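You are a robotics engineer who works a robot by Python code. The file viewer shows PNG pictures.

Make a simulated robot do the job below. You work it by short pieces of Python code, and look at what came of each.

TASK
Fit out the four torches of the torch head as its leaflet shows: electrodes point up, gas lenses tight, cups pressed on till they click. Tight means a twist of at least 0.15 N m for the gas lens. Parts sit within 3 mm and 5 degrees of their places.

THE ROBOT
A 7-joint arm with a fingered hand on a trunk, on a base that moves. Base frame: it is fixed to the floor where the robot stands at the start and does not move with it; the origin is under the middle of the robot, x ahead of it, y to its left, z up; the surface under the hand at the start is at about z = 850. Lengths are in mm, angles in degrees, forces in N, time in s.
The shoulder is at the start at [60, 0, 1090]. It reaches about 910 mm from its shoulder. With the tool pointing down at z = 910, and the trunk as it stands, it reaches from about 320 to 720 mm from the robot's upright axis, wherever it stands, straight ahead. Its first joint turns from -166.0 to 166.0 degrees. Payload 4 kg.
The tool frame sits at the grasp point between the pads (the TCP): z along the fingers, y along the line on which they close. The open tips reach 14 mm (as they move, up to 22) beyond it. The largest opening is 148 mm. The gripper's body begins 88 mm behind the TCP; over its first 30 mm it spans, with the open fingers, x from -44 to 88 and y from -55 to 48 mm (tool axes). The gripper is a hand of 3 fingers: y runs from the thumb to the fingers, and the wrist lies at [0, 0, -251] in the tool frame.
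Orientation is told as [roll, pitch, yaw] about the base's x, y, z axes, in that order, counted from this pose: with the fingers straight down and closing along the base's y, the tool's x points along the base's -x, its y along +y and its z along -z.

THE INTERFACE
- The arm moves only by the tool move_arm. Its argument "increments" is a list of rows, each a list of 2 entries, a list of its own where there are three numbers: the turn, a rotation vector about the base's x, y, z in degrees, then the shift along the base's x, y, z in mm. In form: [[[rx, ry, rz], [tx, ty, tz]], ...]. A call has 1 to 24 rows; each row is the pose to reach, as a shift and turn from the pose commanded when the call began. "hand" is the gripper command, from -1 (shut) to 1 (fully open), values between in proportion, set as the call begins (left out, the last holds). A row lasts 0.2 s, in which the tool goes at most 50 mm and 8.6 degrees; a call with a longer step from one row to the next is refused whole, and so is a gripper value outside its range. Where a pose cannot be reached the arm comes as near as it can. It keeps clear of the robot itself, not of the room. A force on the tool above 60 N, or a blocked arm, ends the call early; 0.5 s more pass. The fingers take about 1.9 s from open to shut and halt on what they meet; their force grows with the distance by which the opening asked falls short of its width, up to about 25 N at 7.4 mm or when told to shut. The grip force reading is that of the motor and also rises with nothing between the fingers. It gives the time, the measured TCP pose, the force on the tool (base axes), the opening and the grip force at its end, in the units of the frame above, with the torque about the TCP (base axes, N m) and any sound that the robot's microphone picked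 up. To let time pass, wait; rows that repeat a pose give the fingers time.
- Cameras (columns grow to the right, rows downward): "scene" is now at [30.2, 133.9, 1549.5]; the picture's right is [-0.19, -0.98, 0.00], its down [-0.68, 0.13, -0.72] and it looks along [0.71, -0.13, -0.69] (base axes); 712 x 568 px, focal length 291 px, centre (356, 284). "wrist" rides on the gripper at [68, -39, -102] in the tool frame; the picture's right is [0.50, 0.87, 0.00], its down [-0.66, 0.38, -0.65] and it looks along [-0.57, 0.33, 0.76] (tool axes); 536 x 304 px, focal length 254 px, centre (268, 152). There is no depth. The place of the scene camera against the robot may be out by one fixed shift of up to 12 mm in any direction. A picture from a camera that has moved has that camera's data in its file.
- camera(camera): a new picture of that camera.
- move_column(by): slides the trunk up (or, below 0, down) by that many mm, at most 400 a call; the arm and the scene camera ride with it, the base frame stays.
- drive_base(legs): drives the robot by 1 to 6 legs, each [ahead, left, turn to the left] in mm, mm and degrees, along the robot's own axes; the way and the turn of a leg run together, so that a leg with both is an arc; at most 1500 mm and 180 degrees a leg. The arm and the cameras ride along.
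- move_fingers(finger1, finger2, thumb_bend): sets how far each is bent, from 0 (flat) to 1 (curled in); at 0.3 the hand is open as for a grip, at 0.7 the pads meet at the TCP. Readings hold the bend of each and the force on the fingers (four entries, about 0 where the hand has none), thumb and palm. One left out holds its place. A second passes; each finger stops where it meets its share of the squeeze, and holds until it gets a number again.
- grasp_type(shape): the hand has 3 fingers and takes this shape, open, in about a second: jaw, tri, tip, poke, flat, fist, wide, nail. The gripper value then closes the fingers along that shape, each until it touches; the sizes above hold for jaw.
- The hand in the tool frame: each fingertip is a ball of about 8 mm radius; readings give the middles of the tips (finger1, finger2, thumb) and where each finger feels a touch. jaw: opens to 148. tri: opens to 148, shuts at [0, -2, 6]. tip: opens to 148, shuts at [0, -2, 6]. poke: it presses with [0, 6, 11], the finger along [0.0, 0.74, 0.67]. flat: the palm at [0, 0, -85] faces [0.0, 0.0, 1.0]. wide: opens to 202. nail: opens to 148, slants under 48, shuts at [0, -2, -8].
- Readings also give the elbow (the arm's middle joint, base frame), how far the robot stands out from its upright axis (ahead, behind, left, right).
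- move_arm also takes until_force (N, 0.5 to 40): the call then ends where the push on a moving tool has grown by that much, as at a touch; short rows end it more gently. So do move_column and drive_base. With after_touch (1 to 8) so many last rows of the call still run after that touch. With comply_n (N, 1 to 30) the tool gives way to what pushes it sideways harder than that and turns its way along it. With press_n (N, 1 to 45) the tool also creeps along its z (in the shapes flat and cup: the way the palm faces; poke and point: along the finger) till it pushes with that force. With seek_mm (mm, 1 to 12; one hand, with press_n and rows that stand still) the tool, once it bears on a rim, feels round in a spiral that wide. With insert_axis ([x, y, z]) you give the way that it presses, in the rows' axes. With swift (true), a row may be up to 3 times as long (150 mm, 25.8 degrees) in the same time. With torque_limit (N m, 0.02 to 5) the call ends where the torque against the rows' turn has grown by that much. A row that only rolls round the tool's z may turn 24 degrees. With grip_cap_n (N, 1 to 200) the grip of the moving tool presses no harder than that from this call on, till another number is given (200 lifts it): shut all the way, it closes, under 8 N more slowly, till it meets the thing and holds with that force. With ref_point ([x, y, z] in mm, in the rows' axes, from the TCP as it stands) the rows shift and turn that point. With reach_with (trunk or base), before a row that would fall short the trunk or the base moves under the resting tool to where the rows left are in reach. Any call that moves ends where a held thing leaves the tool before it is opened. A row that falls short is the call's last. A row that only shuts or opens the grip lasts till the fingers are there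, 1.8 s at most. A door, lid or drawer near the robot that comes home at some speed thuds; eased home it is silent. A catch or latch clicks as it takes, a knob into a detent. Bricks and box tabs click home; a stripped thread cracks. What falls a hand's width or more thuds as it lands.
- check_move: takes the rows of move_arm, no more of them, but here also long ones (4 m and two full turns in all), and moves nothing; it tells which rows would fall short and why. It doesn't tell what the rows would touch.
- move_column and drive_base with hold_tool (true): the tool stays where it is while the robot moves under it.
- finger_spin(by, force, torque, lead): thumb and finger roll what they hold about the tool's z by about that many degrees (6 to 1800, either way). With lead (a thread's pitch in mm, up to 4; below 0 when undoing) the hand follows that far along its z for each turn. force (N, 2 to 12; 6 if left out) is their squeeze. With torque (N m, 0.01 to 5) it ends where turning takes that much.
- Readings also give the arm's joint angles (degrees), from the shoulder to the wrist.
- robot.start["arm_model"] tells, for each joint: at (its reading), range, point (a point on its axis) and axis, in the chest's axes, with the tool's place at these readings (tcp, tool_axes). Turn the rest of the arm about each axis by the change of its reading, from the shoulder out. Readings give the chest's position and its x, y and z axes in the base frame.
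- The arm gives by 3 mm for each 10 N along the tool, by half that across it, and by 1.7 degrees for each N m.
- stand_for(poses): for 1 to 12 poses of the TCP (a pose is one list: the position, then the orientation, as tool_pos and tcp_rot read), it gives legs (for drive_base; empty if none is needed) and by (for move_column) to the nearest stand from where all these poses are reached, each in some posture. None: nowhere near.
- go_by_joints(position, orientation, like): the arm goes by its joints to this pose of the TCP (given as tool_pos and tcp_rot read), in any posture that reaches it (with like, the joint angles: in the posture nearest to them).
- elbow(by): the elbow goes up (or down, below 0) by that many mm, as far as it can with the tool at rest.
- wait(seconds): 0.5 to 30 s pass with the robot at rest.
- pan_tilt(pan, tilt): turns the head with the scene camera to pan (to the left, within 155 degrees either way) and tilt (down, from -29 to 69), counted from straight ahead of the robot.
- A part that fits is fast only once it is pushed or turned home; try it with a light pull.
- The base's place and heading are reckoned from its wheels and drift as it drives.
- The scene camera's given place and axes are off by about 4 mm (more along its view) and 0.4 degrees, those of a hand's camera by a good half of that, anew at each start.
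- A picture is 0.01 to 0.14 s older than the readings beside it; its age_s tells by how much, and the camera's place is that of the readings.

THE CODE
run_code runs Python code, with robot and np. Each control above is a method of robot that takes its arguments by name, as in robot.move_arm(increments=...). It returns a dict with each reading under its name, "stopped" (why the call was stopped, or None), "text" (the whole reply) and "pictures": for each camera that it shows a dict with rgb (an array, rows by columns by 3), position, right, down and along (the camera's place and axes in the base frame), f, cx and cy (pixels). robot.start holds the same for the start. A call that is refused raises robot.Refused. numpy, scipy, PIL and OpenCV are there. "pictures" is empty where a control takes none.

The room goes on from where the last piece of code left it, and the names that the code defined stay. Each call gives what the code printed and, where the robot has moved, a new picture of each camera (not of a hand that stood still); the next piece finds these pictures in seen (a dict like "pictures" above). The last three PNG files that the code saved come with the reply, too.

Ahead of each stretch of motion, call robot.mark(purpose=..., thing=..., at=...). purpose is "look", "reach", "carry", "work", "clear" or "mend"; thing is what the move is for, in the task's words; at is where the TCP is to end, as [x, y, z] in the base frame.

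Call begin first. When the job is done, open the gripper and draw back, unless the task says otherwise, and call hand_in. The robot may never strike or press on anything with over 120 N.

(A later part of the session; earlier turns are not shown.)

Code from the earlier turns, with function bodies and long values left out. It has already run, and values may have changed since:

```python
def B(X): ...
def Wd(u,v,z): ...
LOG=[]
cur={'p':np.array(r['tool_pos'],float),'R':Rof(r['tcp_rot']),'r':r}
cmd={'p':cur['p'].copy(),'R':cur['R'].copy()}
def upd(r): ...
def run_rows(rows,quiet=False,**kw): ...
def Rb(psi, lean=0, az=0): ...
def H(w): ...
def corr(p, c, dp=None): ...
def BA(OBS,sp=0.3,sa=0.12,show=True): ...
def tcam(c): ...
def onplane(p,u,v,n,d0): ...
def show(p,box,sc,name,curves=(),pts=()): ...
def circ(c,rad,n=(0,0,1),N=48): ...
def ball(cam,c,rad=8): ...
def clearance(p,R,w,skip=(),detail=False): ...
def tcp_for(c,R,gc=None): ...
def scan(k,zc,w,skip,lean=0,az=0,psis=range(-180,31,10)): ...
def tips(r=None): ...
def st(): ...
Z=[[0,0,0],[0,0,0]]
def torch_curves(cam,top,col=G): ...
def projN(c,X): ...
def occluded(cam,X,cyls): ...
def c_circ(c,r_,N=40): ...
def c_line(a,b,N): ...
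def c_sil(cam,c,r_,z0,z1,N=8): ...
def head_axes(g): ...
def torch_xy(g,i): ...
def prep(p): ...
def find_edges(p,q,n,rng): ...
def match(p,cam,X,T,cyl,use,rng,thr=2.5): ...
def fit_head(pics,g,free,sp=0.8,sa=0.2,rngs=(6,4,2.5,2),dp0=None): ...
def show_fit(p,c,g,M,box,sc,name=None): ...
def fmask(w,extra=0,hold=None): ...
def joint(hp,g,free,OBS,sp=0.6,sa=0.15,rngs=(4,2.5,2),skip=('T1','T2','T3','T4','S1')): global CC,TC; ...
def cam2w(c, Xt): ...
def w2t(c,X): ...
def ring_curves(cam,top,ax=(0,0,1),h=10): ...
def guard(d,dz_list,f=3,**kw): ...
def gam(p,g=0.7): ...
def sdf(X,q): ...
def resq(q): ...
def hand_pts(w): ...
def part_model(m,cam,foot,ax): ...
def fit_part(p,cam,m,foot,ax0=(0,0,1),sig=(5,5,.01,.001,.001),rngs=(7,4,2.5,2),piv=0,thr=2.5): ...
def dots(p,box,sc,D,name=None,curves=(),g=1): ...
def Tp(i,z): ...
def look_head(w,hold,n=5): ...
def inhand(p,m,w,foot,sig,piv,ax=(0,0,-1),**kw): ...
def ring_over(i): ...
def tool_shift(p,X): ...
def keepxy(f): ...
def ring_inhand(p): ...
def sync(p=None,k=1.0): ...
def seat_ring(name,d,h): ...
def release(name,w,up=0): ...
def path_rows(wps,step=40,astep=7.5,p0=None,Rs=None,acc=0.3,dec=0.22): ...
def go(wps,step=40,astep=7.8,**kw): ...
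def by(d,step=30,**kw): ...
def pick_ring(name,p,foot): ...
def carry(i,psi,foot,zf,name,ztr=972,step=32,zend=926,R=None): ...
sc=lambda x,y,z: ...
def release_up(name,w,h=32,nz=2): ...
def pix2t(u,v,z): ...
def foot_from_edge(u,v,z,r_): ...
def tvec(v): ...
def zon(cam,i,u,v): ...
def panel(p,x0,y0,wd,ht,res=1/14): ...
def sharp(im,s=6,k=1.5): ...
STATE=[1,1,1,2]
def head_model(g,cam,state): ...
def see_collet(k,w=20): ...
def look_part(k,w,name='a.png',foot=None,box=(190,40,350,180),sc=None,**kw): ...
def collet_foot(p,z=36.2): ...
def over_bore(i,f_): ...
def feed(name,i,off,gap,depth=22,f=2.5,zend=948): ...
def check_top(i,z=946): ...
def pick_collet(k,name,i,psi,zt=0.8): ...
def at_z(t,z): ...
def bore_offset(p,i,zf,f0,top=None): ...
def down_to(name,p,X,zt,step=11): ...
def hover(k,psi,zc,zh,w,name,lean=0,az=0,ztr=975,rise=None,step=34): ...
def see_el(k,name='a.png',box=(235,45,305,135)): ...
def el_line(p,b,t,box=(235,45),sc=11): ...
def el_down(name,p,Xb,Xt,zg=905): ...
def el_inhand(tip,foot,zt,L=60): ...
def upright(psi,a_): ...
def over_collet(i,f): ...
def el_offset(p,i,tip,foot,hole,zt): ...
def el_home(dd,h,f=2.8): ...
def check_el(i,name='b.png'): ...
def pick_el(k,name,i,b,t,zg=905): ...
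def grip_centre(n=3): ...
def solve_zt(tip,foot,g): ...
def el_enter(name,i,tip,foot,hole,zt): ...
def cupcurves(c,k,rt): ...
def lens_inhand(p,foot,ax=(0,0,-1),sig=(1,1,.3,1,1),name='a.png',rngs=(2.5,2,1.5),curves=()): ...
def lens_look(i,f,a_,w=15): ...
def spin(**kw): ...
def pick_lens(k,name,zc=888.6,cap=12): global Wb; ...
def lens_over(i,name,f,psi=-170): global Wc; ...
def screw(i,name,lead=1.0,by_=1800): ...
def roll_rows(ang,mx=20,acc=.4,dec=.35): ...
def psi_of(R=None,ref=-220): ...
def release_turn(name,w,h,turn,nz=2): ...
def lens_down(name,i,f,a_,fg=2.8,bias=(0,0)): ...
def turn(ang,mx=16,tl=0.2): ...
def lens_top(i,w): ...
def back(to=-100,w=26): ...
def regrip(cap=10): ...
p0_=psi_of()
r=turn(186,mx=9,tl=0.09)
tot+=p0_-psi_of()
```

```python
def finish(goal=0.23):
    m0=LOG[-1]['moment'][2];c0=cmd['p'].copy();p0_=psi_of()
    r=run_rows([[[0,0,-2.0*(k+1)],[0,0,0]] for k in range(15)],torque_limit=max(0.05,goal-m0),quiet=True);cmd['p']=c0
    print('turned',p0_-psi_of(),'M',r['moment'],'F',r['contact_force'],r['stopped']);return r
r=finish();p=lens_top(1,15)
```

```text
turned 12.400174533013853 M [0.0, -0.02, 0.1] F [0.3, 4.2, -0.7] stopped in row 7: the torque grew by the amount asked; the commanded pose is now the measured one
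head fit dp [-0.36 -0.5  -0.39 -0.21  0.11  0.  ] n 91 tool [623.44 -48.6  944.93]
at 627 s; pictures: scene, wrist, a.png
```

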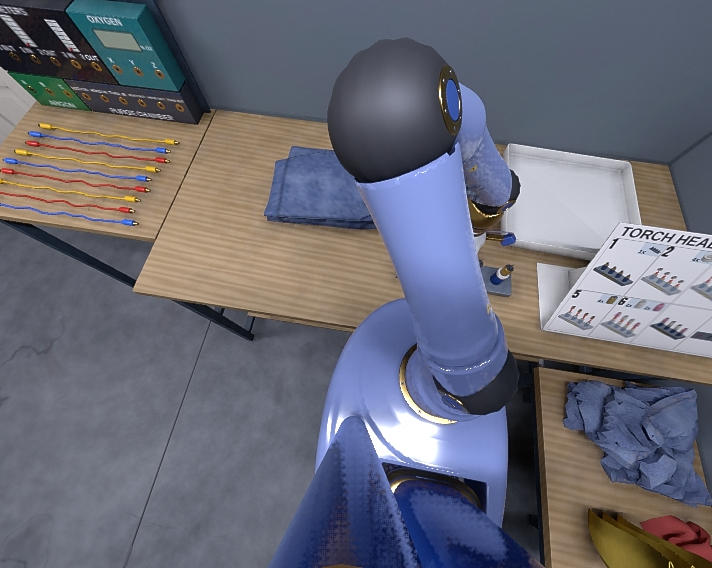

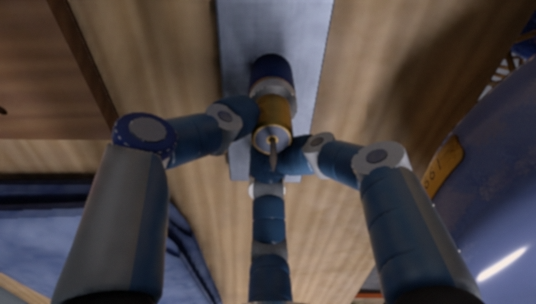

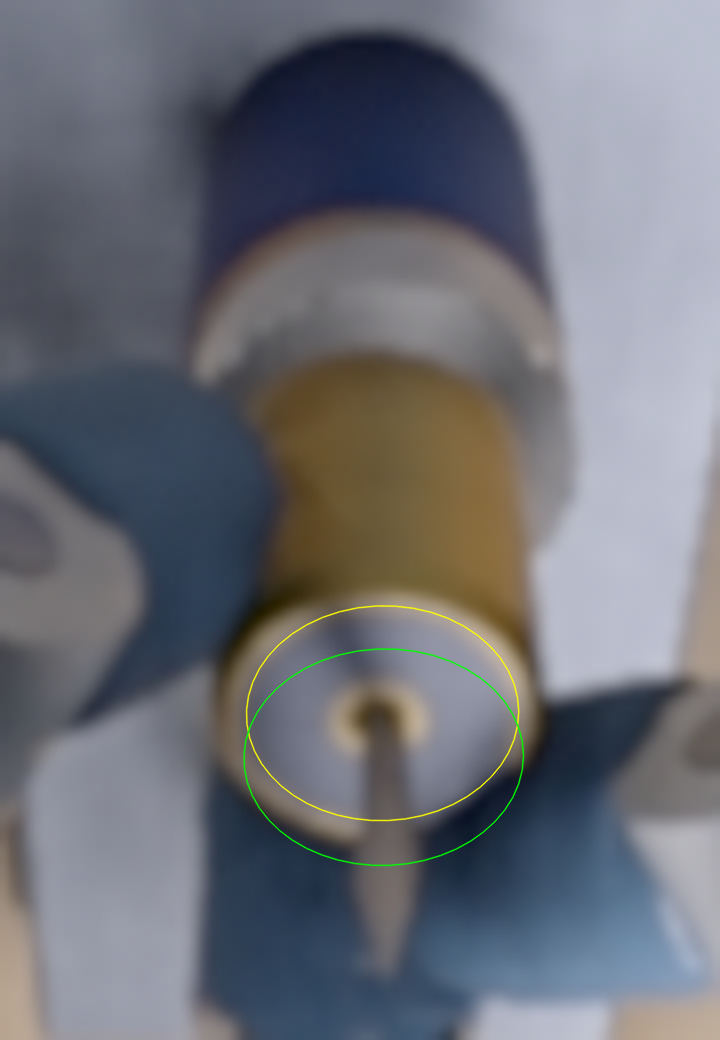

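```python
print(LOG[-1]['text'])
robot.mark(purpose="mend",thing='third gas lens',at=(cmd['p']-[0,0,3]).tolist())
ang=-190-psi_of()
rows=[Z,Z]+path_rows([(cmd['p']-[0,0,2.5],Rb(-190))],20,8.4,acc=.4,dec=.4)
r=run_rows(rows,hand=H(28));st()
p=lens_top(1,26);print('axis in tool',w2t(p['cam'],Tp(1,950.8)))
```

```text
time: 626.7
tool_pos: [622.7, 60.1, 942.9]
tcp_rot: [-0.1, -0.1, 71.8]
contact_force: [0.3, 4.2, -0.7]
moment: [0.0, -0.02, 0.1]
grip_width: 16.8
finger_force: 19.9
shape: tip
bend: [0.75, 0.68, 0.65]
finger forces: [0.1, 22.5, 0.1, 0.0, 19.6, 0.0]
fingertips: [[-7.6, 13.9, -3.4], [-12.7, 4.9, 4.3], [-0.2, -14.8, 4.7]]
touch: [-, [-8.8, 3.5, 4.9], [-0.7, -10.0, 5.1]]
joint angles: [-60.8, 36.0, -72.3, 141.1, 56.8, 42.1, 152.0]
elbow: [437.7, 202.3, 1421.1]
joints allow a turn about the tool's z of: [30.0, -360.0]
trunk travel left (down, up): [-590.0, 0.0]
robot x, y, heading: [280.1, 12.0, 10.1]
stands out: [405.0, 323.0, 340.0, 276.0]
chest position: [278.5, 10.3, 1154.3]
chest axes: [[0.9848, 0.1739, -0.0003], [-0.1739, 0.9848, -0.0005], [0.0002, 0.0005, 1.0]]
head pan, tilt: [10.0, 68.7]
stopped in row 7: the torque grew by the amount asked; the commanded pose is now the measured one
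t 631.5 pos [621.2, 59.1, 940.8] rot [0.1, 0.1, 179.9] F [-0.4, -0.1, -0.8] M [-0.01, -0.02, 0.01] w 29.3 gf 0.0 stop None
    joints allow a turn about the tool's z of: [140.0, -330.0]
  bench [622.03 -49.67 940.8 ] cmd [622.31 -48.98 942.  ] tips [[19.1, 10.5, 6.1], [-19.2, 10.2, 6.4], [-0.3, -22.8, 5.4]] centre [ 0.04 -0.69  5.97] dia 28.2 ff [0.0, 0.0, 0.1, 0.1, 0.0, 0.0] J [-41.2, 20.5, -47.3, 141.3, 32.8, 28.3, 66.3]
head fit dp [-1.85 -0.31 -0.03  0.01 -0.13 -0.13] n 149 tool [622.67 -50.26 942.84]
axis in tool [ 0.34 -0.06 -7.96]
at 631 s; pictures: scene, wrist, a.png
```

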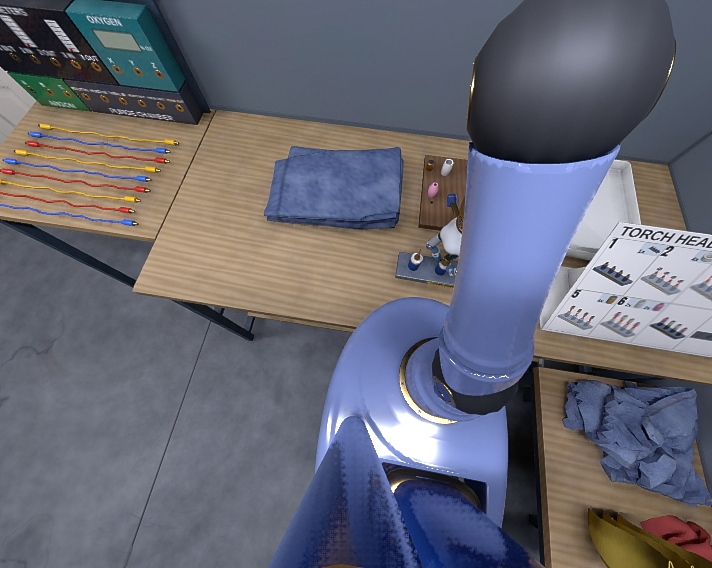

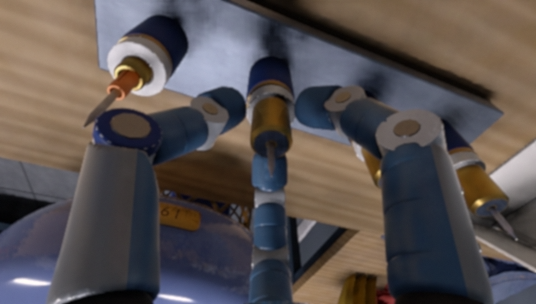

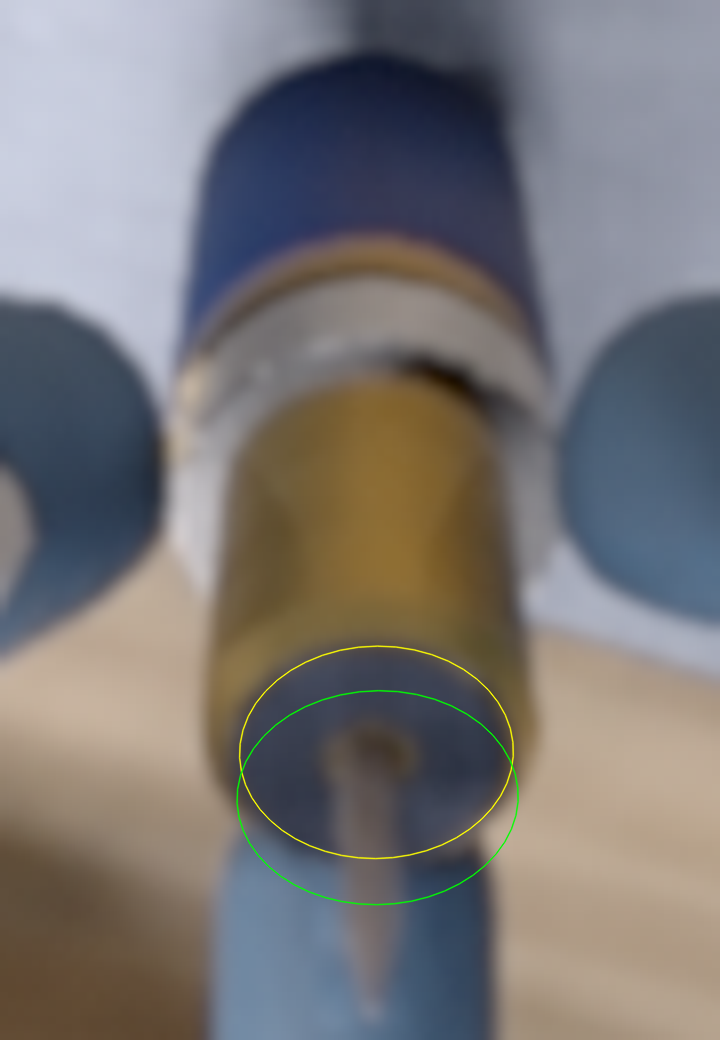

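```python
robot.mark(purpose="work",thing='third gas lens',at=cmd['p'].tolist())
r=run_rows([Z]*2,hand=-1,grip_cap_n=19);st()
c0=cmd['p'].copy()
r=run_rows([[[0,0,-2.0*(k+1)],[0,0,0]] for k in range(16)],torque_limit=0.2);cmd['p']=c0;st()
```

```text
t 632.8 pos [620.6, 58.1, 939.6] rot [0.1, 0.1, 179.8] F [-1.9, 2.4, 0.0] M [0.02, 0.0, 0.04] w 16.6 gf 18.6 stop None
    mean force: [-0.47, 0.56, 0.42]
    touch: [[9.2, 5.5, 4.6], [-8.3, 4.8, 4.8], [0.2, -9.4, 5.0]]
    joints allow a turn about the tool's z of: [140.0, -330.0]
  bench [621.26 -50.55 939.6 ] cmd [622.31 -48.98 942.  ] tips [[13.6, 7.2, 5.1], [-12.1, 7.9, 4.7], [-0.2, -14.8, 5.2]] centre [0.55 0.06 5.  ] dia 13.8 ff [17.4, 15.9, 0.0, 0.0, 18.1, 0.0] J [-40.9, 20.6, -47.2, 141.3, 33.0, 28.3, 66.0]
t 637.0 pos [622.9, 57.8, 938.8] rot [-0.2, 0.1, 153.4] F [-2.0, -2.3, 0.3] M [0.0, 0.07, 0.17] w 17.5 gf 19.2 stop stopped in row 15: the torque grew by the amount asked; the commanded pose is now the measured one
    touch: [[8.2, 4.8, 5.6], [-9.0, 5.2, 5.5], [0.1, -10.6, 5.2]]
    joints allow a turn about the tool's z of: [110.0, -360.0]
    stopped in row 15: the torque grew by the amount asked; the commanded pose is now the measured one
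  bench [623.47 -51.24 938.8 ] cmd [622.31 -48.98 942.  ] tips [[11.8, 7.6, 5.0], [-11.7, 9.4, 6.3], [-0.2, -14.8, 5.2]] centre [-0.61 -0.16  5.5 ] dia 13.3 ff [12.2, 18.8, 0.1, 0.0, 19.4, 0.0] J [-47.1, 23.7, -54.6, 141.2, 40.3, 30.6, 85.6]
at 637 s; pictures: scene, wrist
```

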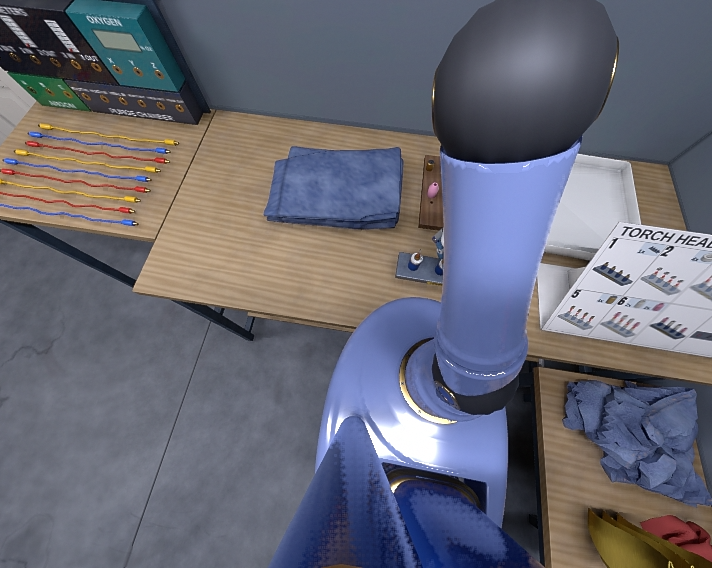

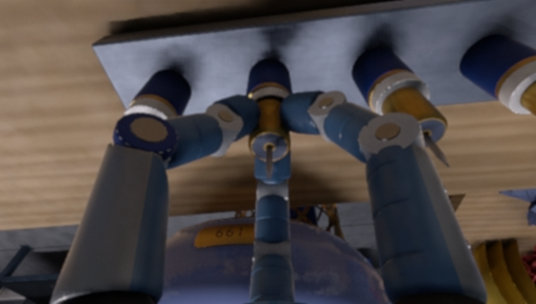

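```python
ms=[]
for k in range(3):
    r=robot.wait(seconds=0.5);upd(r);LOG.append(r);ms.append(r['moment'])
print(ms,r.keys());st()
```

```text
[[0.04, -0.11, -0.05], [0.05, -0.08, -0.05], [0.05, -0.11, -0.06]] dict_keys(['stopped', 'text', 'time', 'tool_pos', 'tcp_rot', 'contact_force', 'mean force', 'moment', 'grip_width', 'finger_force', 'shape', 'bend', 'finger forces', 'fingertips', 'touch', 'joint angles', 'elbow', 'trunk travel left (down, up)', 'robot x, y, heading', 'stands out', 'chest position', 'chest axes', 'head pan, tilt', 'pictures'])
  bench [622.75 -47.26 941.1 ] cmd [622.31 -48.98 942.  ] tips [[-13.0, 8.3, -7.3], [-6.8, -10.5, -0.6], [0.7, -13.0, 4.9]] centre [ 1.78  2.75 -1.  ] dia 15.6 ff [14.8, 13.0, 0.1, 0.0, 20.4, 0.0] J [-47.7, 23.3, -55.0, 141.4, 40.3, 30.7, 86.3]
at 639 s; pictures: scene, wrist
```

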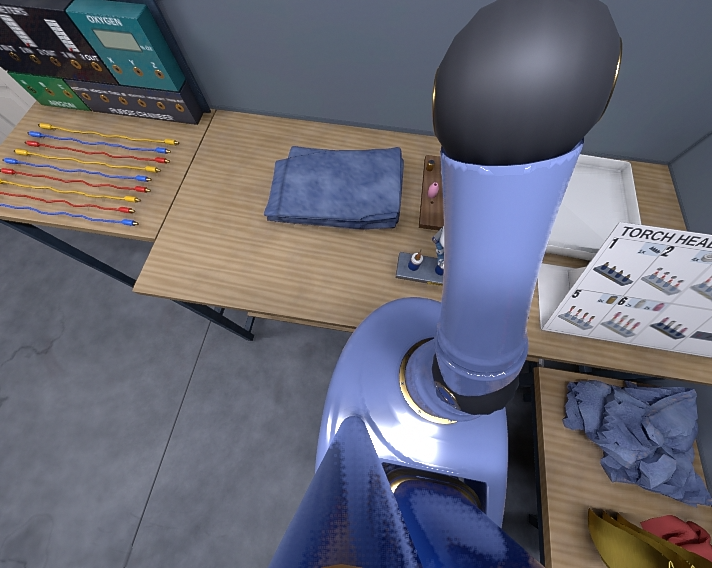

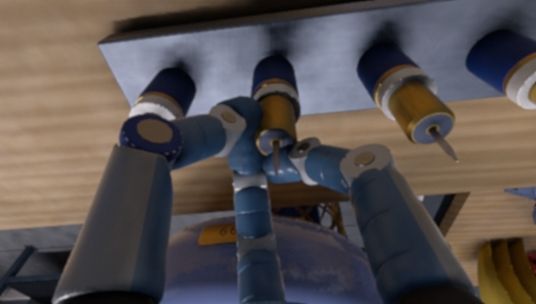

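```python
robot.mark(purpose="mend",thing='third gas lens',at=cmd['p'].tolist())
d=Wd(0,0.3,1.5)
rows=[Z,Z,Z]+path_rows([(cmd['p']+d,Rb(-180))],20,8.4,acc=.4,dec=.4)
r=run_rows(rows,hand=H(28));st()
p=lens_top(1,26);ax_=w2t(p['cam'],Tp(1,950.8));print('axis in tool',ax_)
```

```text
t 642.4 pos [622.6, 58.4, 942.3] rot [-0.2, 0.2, -170.9] F [-0.3, -0.5, -0.9] M [-0.02, -0.02, 0.01] w 28.9 gf 0.1 stop None
    joints allow a turn about the tool's z of: [150.0, -320.0]
  bench [623.28 -50.6  942.3 ] cmd [622.31 -48.68 943.5 ] tips [[19.5, 11.0, 5.8], [-18.8, 10.5, 6.0], [-0.4, -21.8, 6.0]] centre [0.49 0.1  5.93] dia 27.8 ff [0.0, 0.0, 0.1, 0.0, 0.0, 0.1] J [-39.5, 19.9, -45.9, 141.2, 31.7, 28.2, 57.7]
head fit dp [ 0.52 -0.58  1.65  0.03 -0.13  0.05] n 114 tool [623.27 -51.15 943.73]
axis in tool [-0.24 -0.94 -7.07]
at 642 s; pictures: scene, wrist, a.png
```

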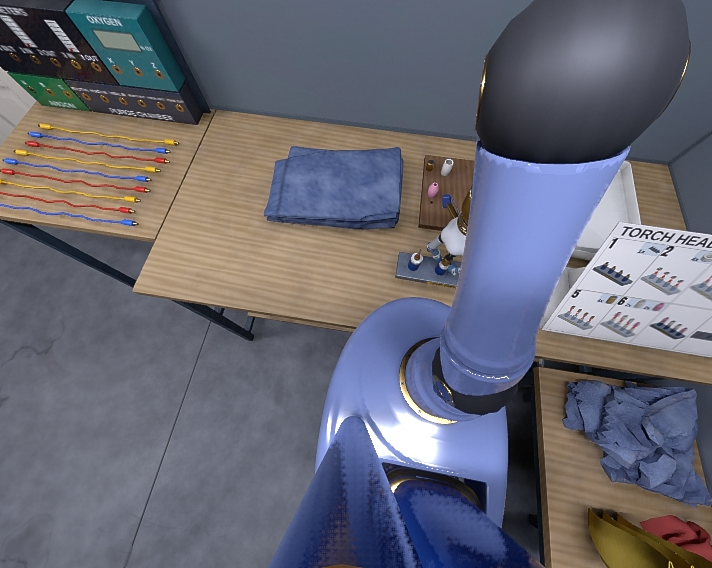

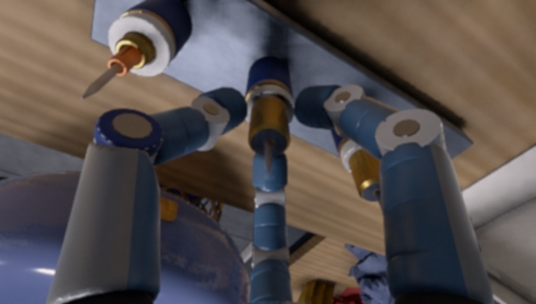

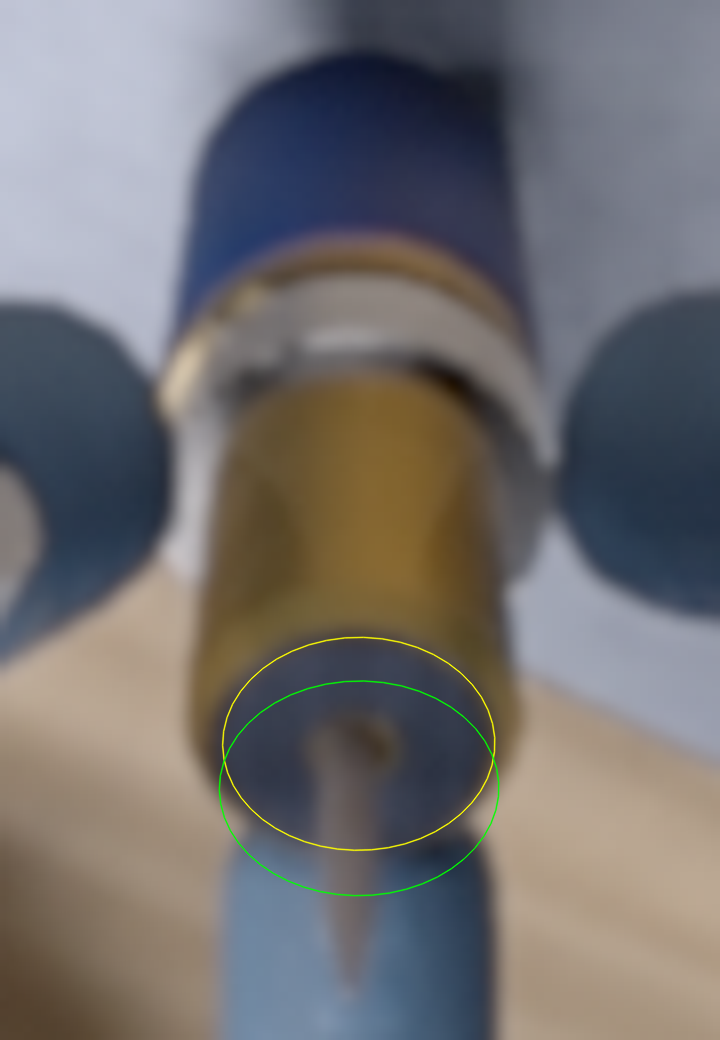

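```python
def tighten(name,d=np.zeros(3),tl=0.21,cap=19,n=12,stp=4.0):
    robot.mark(purpose="work",thing=name,at=(cmd['p']+d).tolist())
    r1=run_rows([[[0,0,0],d.tolist()]]*2,hand=-1,grip_cap_n=cap,quiet=True)
    c0=cmd['p'].copy();p0_=psi_of()
    r=run_rows([[[0,0,-stp*(k+1)],[0,0,0]] for k in range(n)],torque_limit=tl,quiet=True);cmd['p']=c0
    r2=run_rows([Z],hand=H(31),quiet=True)
    print('before M',r1['moment'],'gf',r1['finger_force'],'turned',p0_-psi_of(),'M',r['moment'],'F',r['contact_force'],r['stopped'],'tips',r['fingertips'],r['finger forces']);st();return r
r=tighten('third gas lens',cmd['R']@np.array([-0.3,-0.9,0]))
```

```text
before M [-0.04, 0.04, -0.05] gf 18.9 turned 38.0 M [-0.01, 0.01, 0.22] F [0.8, -0.5, -0.3] stopped in row 10: the torque grew by the amount asked; the commanded pose is now the measured one tips [[12.3, 3.6, 4.1], [-12.0, 10.3, 4.7], [0.5, -14.0, 3.6]] [18.3, 21.7, 0.1, 0.1, 16.7, 0.1]
  bench [623.71 -51.08 941.5 ] cmd [622.01 -47.78 943.5 ] tips [[21.5, 11.9, 6.5], [-19.7, 12.0, 5.1], [0.1, -23.9, 5.3]] centre [ 0.87 -0.06  5.63] dia 31.7 ff [0.0, 0.0, 0.0, 0.0, 0.0, 0.0] J [-47.4, 23.3, -54.7, 141.0, 39.0, 30.8, 88.6]
at 649 s; pictures: scene, wrist
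```

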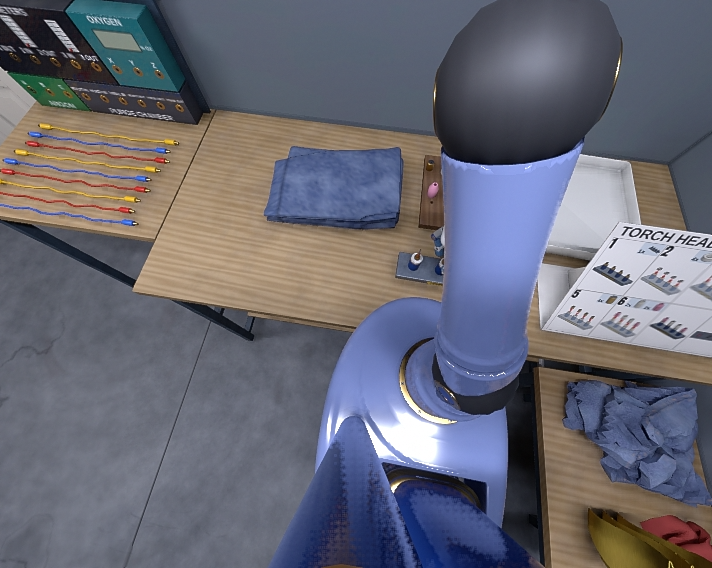

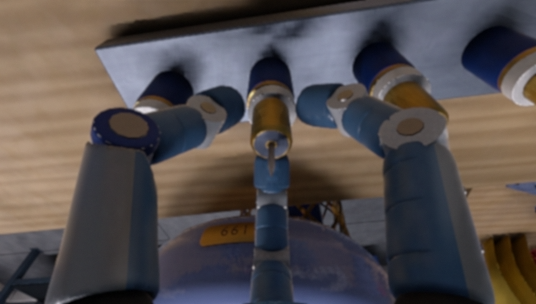

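```python
STATE[1]=4
p=look_head(30,[((0,0,z),13) for z in range(-8,22,4)],5)
cmd['p']=0.5*(cur['p']+cam2w(p['cam'],[0,0,0]));print(B(cmd['p']))
R=Rb(-180);pg=tcp_for(Tp(2,937.5),R,np.array([0,-.2,5.5]));a=cmd['p'].copy();v=pg-a;v[2]=0;v/=np.linalg.norm(v)
robot.mark(purpose="reach",thing='second gas lens',at=pg.tolist())
zz=lambda q,z:np.r_[q[:2],z]
r=go([(zz(a,990),Rb(-208)),(zz(a+v*16,1001),Rb(-204)),(zz(pg-v*16,1001),Rb(-188)),(zz(pg,991),Rb(-185)),(pg,R)],step=13);st()
p=lens_top(2,30);ax_=w2t(p['cam'],Tp(2,950.8));print('axis in tool',ax_)
```

```text
head fit dp [-0.58  0.36  1.49 -0.08 -0.49  0.15] n 190 tool [622.96 -50.19 943.78]
[623.33 -50.64 942.64]
t 652.3 pos [633.9, -11.4, 942.0] rot [0.1, 0.1, -170.5] F [1.0, -0.6, 0.1] M [-0.03, -0.01, -0.02] w 30.6 gf 0.1 stop None
    joints allow a turn about the tool's z of: [160.0, -310.0]
  bench [ 622.29 -121.3   942.  ] cmd [ 622.21 -122.26  943.  ] tips [[20.4, 12.6, 6.3], [-19.7, 12.0, 5.1], [0.1, -23.9, 5.3]] centre [ 0.54 -0.25  5.57] dia 31.3 ff [0.0, 0.0, 0.0, 0.1, 0.0, 0.0] J [-27.2, 21.8, -47.5, 139.1, 33.1, 29.8, 42.9]
head fit dp [ 1.22  0.02  3.34  0.   -0.23  0.13] n 106 tool [ 622.84 -120.93  945.17]
axis in tool [-0.59  1.16 -5.63]
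at 652 s; pictures: scene, wrist, a.png
```

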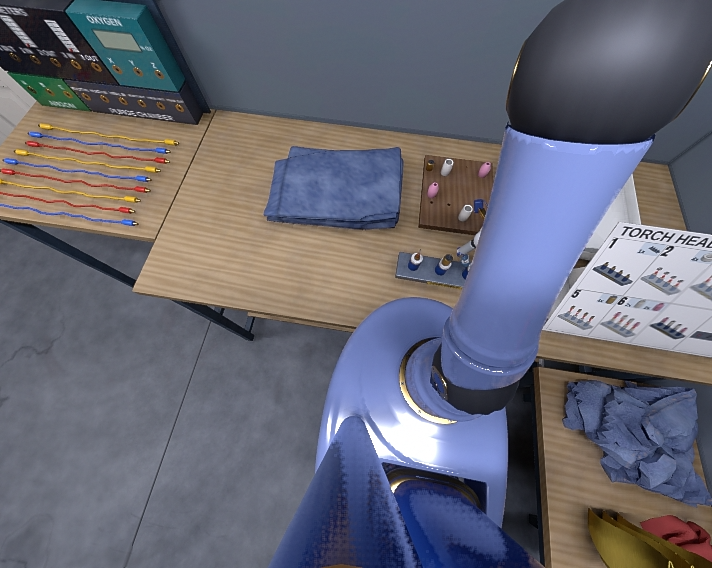

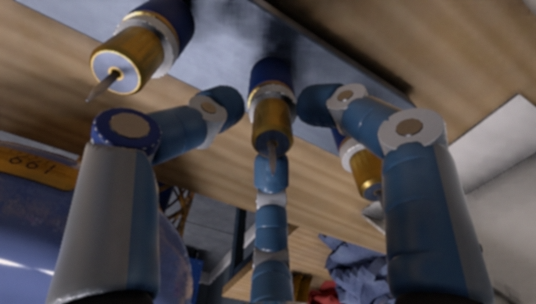

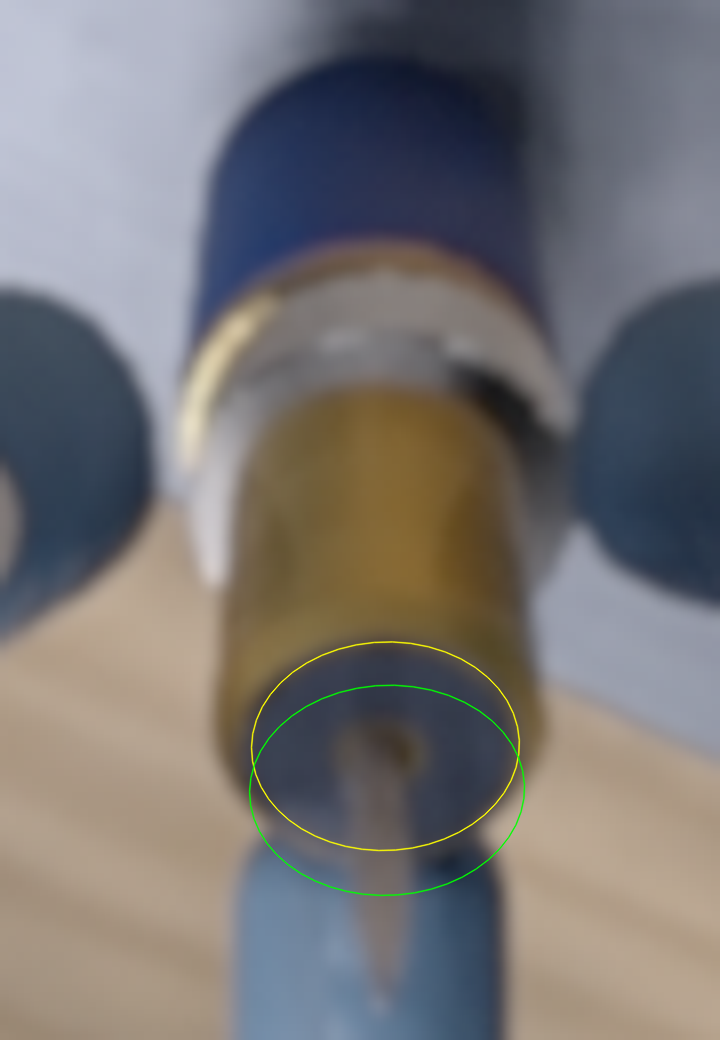

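```python
r=tighten('second gas lens',cmd['R']@np.array([-0.4,0.9,0]),n=16)
```

```text
before M [0.0, 0.03, -0.02] gf 19.3 turned 20.599825466986204 M [0.02, -0.02, 0.25] F [0.4, 2.9, 0.3] stopped in row 6: the torque grew by the amount asked; the commanded pose is now the measured one tips [[14.4, 3.7, 4.8], [-11.5, 10.3, 5.4], [-0.2, -13.9, 5.0]] [20.9, 20.4, 0.1, 0.1, 21.1, 0.0]
  bench [ 622.   -122.37  941.4 ] cmd [ 621.81 -123.16  943.  ] tips [[19.7, 10.8, 5.9], [-19.9, 11.6, 6.0], [0.1, -24.6, 5.6]] centre [-0.35 -1.22  5.83] dia 30.8 ff [0.1, 0.1, 0.0, 0.1, 0.0, 0.0] J [-30.8, 23.9, -51.9, 139.0, 37.5, 31.3, 59.2]
at 657 s; pictures: scene, wrist
```

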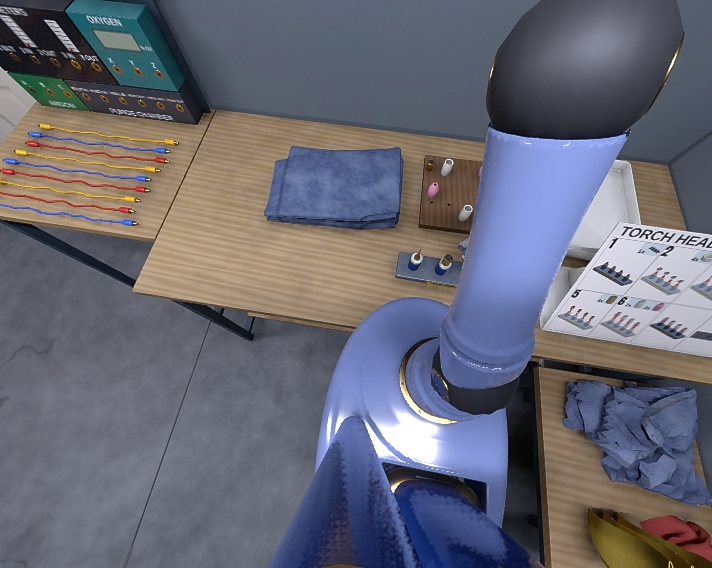

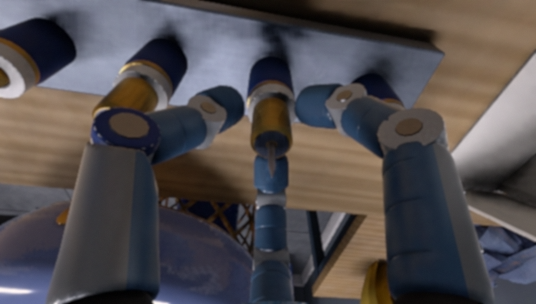

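```python
cmd['p']=cur['p'].copy()+[0,0,.8]
release_up('second gas lens',31,h=50,nz=0)
hover('LD',-190,885.3,938,31,'fourth gas lens',lean=0.01,rise=0,ztr=1000,step=32)
Wa,fa=look_part('LD',31,box=(215,45,325,155))
```

```text
t 662.0 pos [947.6, 175.0, 936.7] rot [0.1, 0.0, 179.5] F [0.1, -0.4, 0.1] M [-0.05, -0.01, 0.0] w 31.4 gf 0.0 stop None
    joints allow a turn about the tool's z of: [90.0, -280.0]
  bench [963.59   7.79 936.7 ] cmd [964.39   6.75 938.  ] tips [[19.8, 12.1, 6.2], [-19.9, 11.6, 6.0], [0.1, -24.6, 5.6]] centre [ 0.11 -0.97  5.93] dia 31.3 ff [0.1, 0.1, 0.1, 0.0, 0.0, 0.0] J [-19.7, 68.1, -40.4, 49.4, 38.8, 72.9, 89.2]
LD foot [963.07   7.29 871.3 ] top [963.07   7.29 897.6 ] map [964.19   6.78] top in tool [-1.87  2.27 40.49] tool by camera [965.39   9.28 938.08]
at 662 s; pictures: scene, wrist, a.png
```

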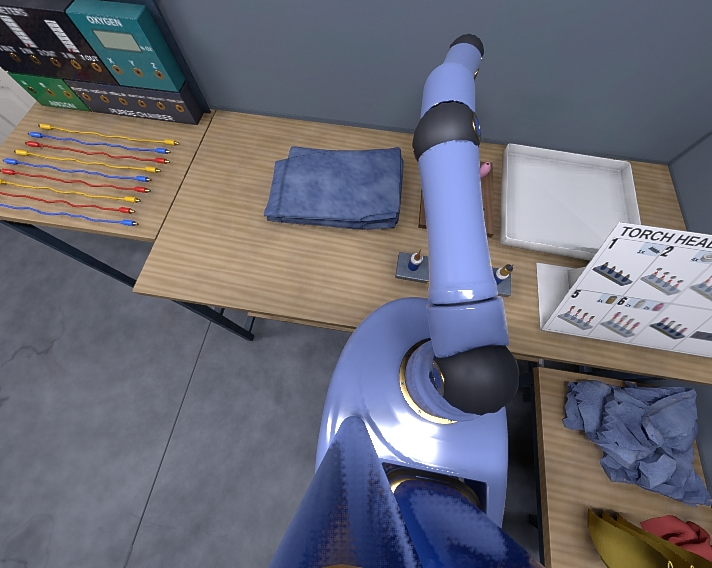

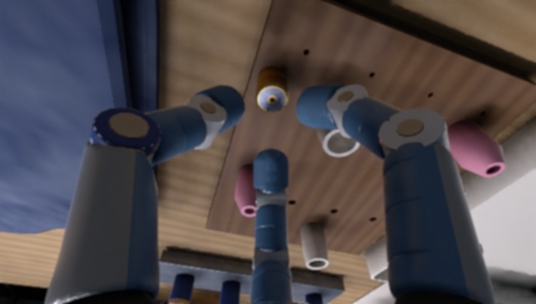

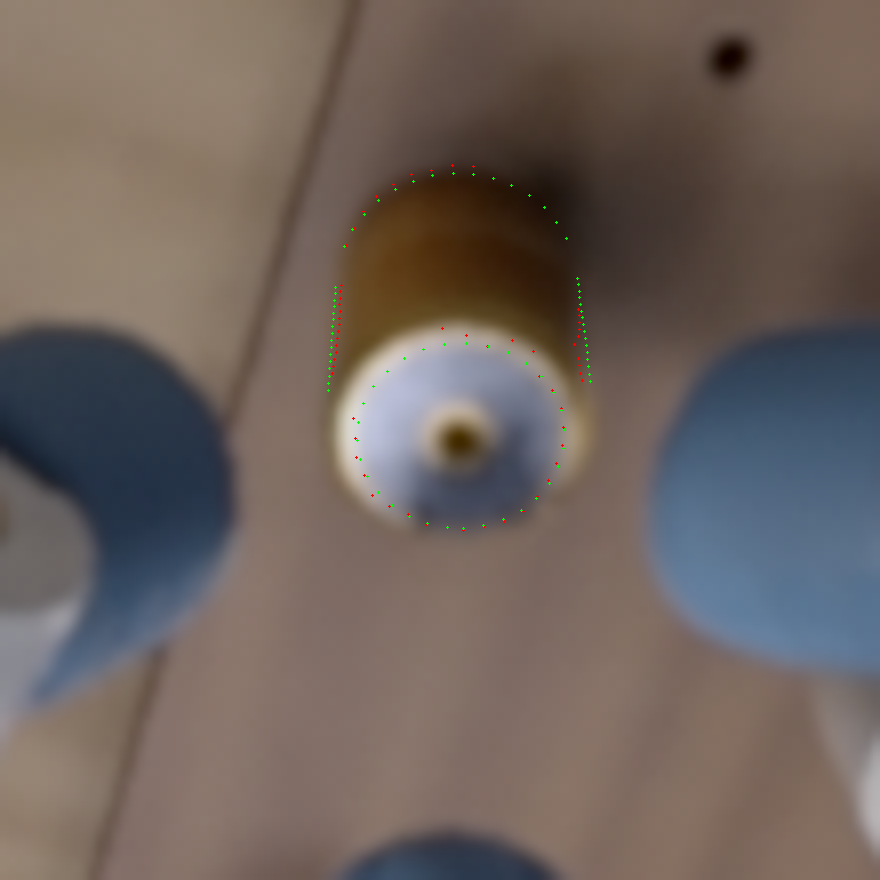

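```python
f,a_=pick_lens('LD','fourth gas lens',zc=885)
```

```text
t 663.7 pos [947.4, 172.2, 889.5] rot [0.1, 0.1, 179.6] F [0.2, -0.2, 0.5] M [0.0, 0.0, 0.01] w 31.4 gf 0.0 stop None
    joints allow a turn about the tool's z of: [90.0, -290.0]
  bench [962.91   5.07 889.5 ] cmd [962.35   4.8  890.91] tips [[19.8, 12.1, 6.2], [-19.9, 11.6, 6.0], [0.1, -24.6, 5.6]] centre [ 0.11 -0.97  5.93] dia 31.3 ff [0.1, 0.0, 0.0, 0.1, 0.0, 0.0] J [-19.4, 71.4, -38.8, 50.9, 39.6, 68.0, 88.3]
t 665.2 pos [947.6, 172.4, 889.2] rot [0.1, 0.1, 179.6] F [0.0, -0.5, 0.5] M [-0.03, -0.01, 0.01] w 14.5 gf 8.3 stop None
    mean force: [-0.13, -0.19, -0.06]
    touch: [[8.8, 7.1, 5.8], [-8.2, 5.2, 6.4], [0.0, -8.9, 6.5]]
    joints allow a turn about the tool's z of: [90.0, -290.0]
  bench [963.14   5.23 889.2 ] cmd [962.35   4.8  890.91] tips [[13.7, 9.3, 5.9], [-13.1, 7.9, 6.3], [-0.1, -15.1, 6.2]] centre [0.72 0.54 6.13] dia 15.3 ff [7.2, 7.6, 0.0, 0.0, 7.7, 0.0] J [-19.3, 71.5, -38.8, 50.8, 39.6, 68.0, 88.3]
foot z in tool by readings 18.858328283868445 touch centre [0.2  1.13 6.23]
foot [-0.6   1.76 19.78] top [-0.66  1.77 -6.52] grip [-0.63  1.77  5.3 ] tilt [-0.13  0.02]
at 665 s; pictures: scene, wrist, a.png
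```

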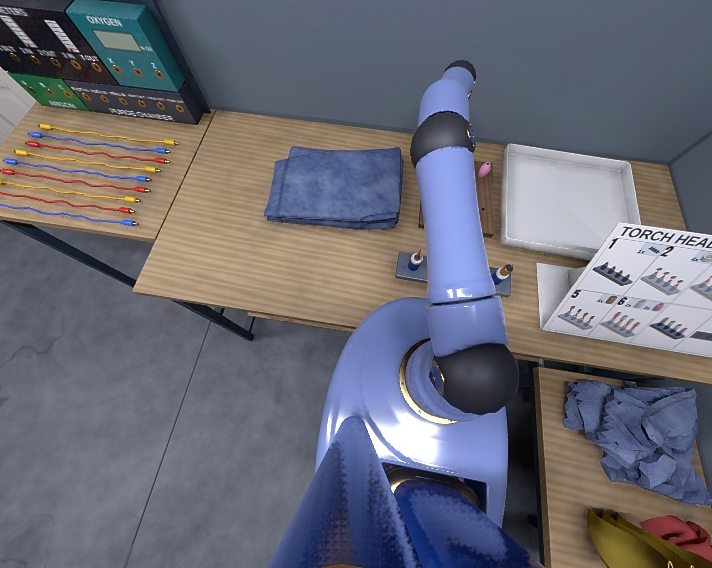

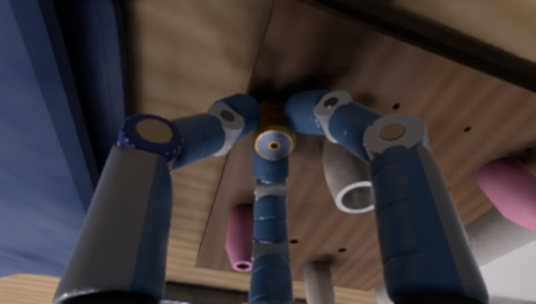

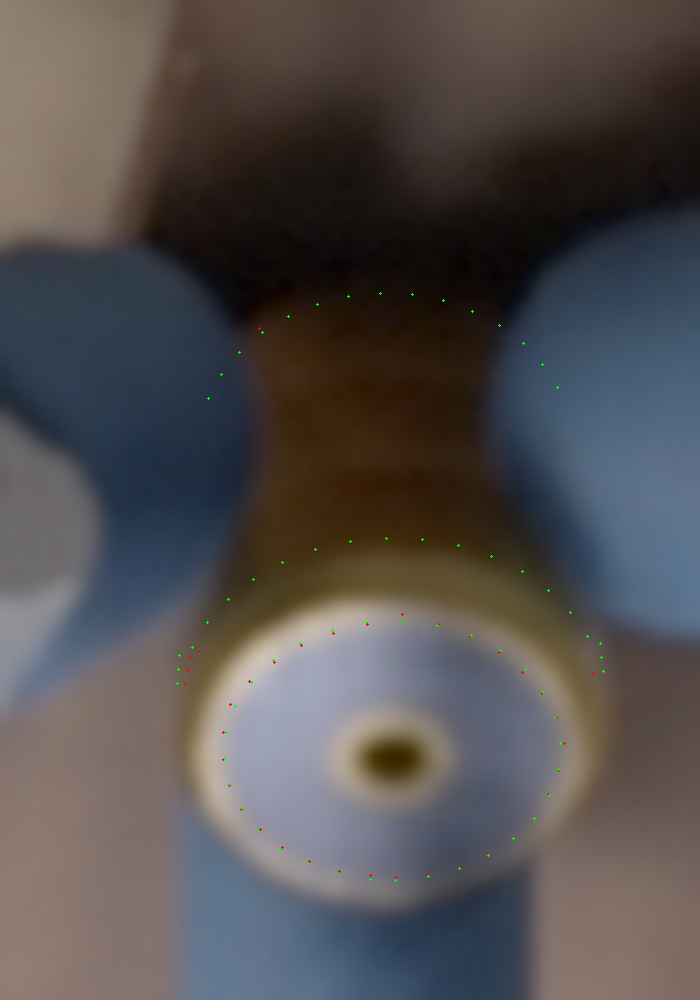

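```python
f,a_=lens_over(0,'fourth gas lens',f,-112)
```

```text
t 669.5 pos [607.7, 132.0, 997.0] rot [0.3, 0.2, -102.5] F [1.5, -0.2, -0.5] M [0.0, 0.02, -0.03] w 16.3 gf 8.5 stop None
    touch: [[9.3, 7.1, 4.8], [-7.9, 5.1, 4.9], [0.0, -8.8, 5.6]]
    joints allow a turn about the tool's z of: [200.0, -200.0]
  bench [621.39  24.47 997.  ] cmd [622.38  22.79 997.78] tips [[13.2, 7.4, 4.5], [-13.5, 8.0, 4.5], [-0.5, -13.6, 6.4]] centre [-0.3   1.24  5.13] dia 13.7 ff [8.0, 7.7, 0.0, 0.0, 6.9, 0.0] J [-48.6, 7.1, -38.0, 137.9, 7.3, 36.5, 27.4]
head fit dp [ 0.26 -0.37 -0.25 -0.03 -0.11  0.06] n 156 tool [622.32  23.74 996.89]
foot [-0.69  2.05 19.76] top [-0.52  1.92 -6.54] grip [-0.6   1.98  5.3 ] tilt [ 0.36 -0.28]
tip in tool [-1.48  2.03 24.9 ] by readings [-1.79  2.42 25.14]
at 670 s; pictures: scene, wrist, a.png, b.png
```

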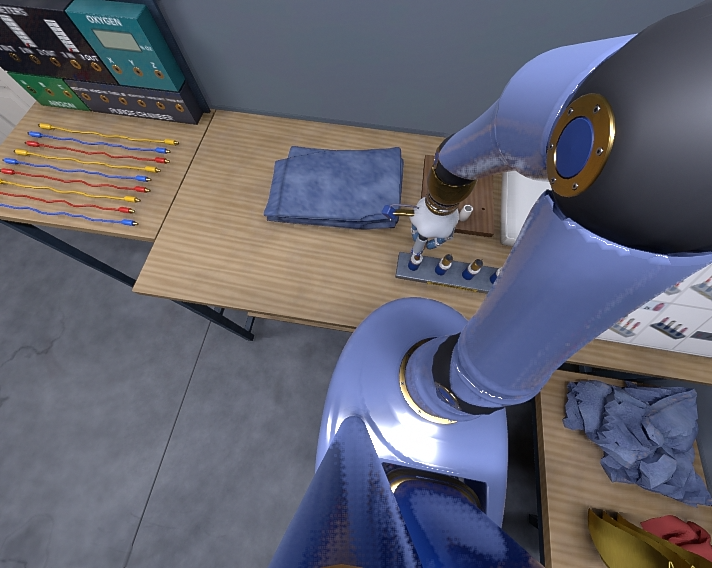

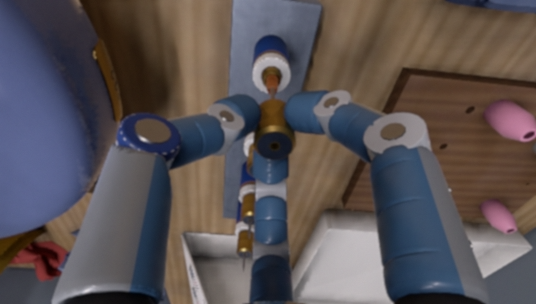

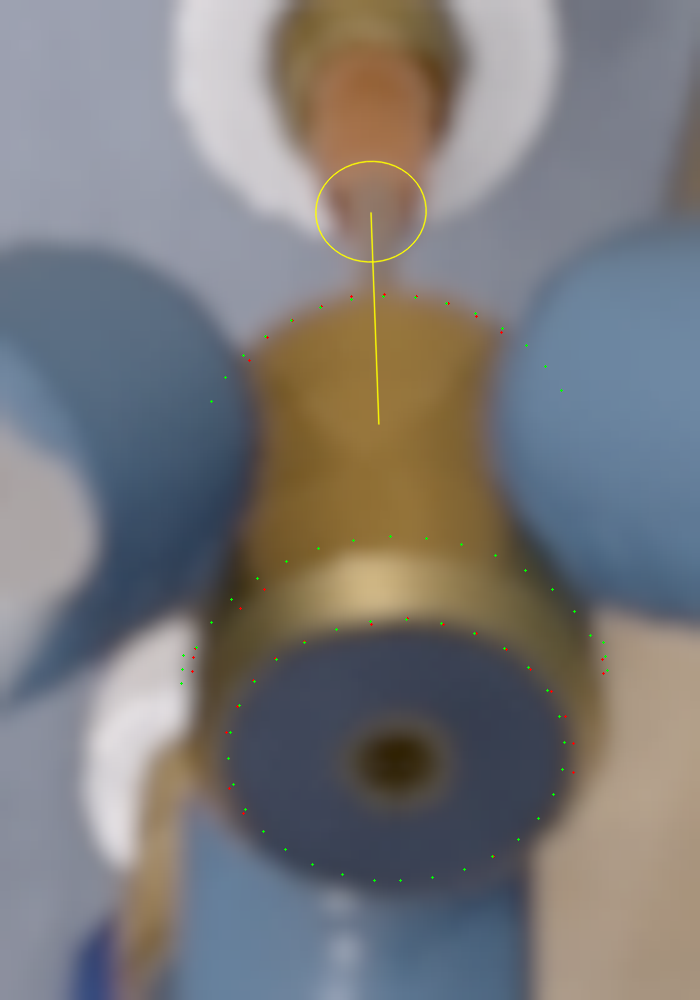

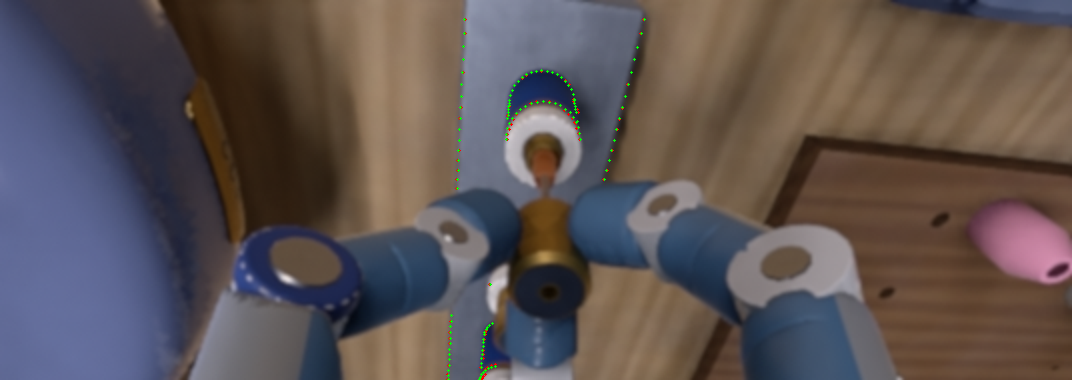

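```python
We,f,a_=lens_down('fourth gas lens',0,f,a_,bias=(-0.2,0))
```

```text
shift [-0.36 -0.86  0.  ] foot z 977.1412427784547
t 674.1 pos [608.8, 129.5, 944.6] rot [0.3, 0.3, -102.5] F [-0.2, -0.5, 0.9] M [-0.01, 0.02, 0.0] w 15.7 gf 10.2 stop stopped in row 20: the force on the tool changed by as much as was asked; the commanded pose now lies on the row's line, as far along as the tool got
    touch: [[8.8, 6.5, 5.5], [-9.0, 6.2, 5.2], [-0.5, -9.1, 6.3]]
    joints allow a turn about the tool's z of: [200.0, -270.0]
    stopped in row 20: the force on the tool changed by as much as was asked; the commanded pose now lies on the row's line, as far along as the tool got
  bench [622.04  21.82 944.6 ] cmd [622.02  21.92 944.6 ] tips [[14.7, 9.4, 5.1], [-13.5, 8.0, 4.5], [-0.5, -13.6, 6.4]] centre [0.93 1.98 5.33] dia 15.3 ff [9.0, 9.6, 0.1, 0.0, 8.8, 0.1] J [-41.3, 16.7, -31.7, 140.2, 19.8, 26.6, 15.4]
head fit dp [ 0.13 -0.89 -0.29 -0.13 -0.02 -0.01] n 169 tool [622.31  21.59 944.45]
foot [ 0.49  1.22 16.14] top [  1.02   1.01 -10.15] grip [0.71 1.13 5.3 ] tilt [ 1.15 -0.44]
foot at [623.7   21.58 928.31] top at [623.58  22.13 954.61] axis [623.79  21.57   0.  ]
at 674 s; pictures: scene, wrist, a.png
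```

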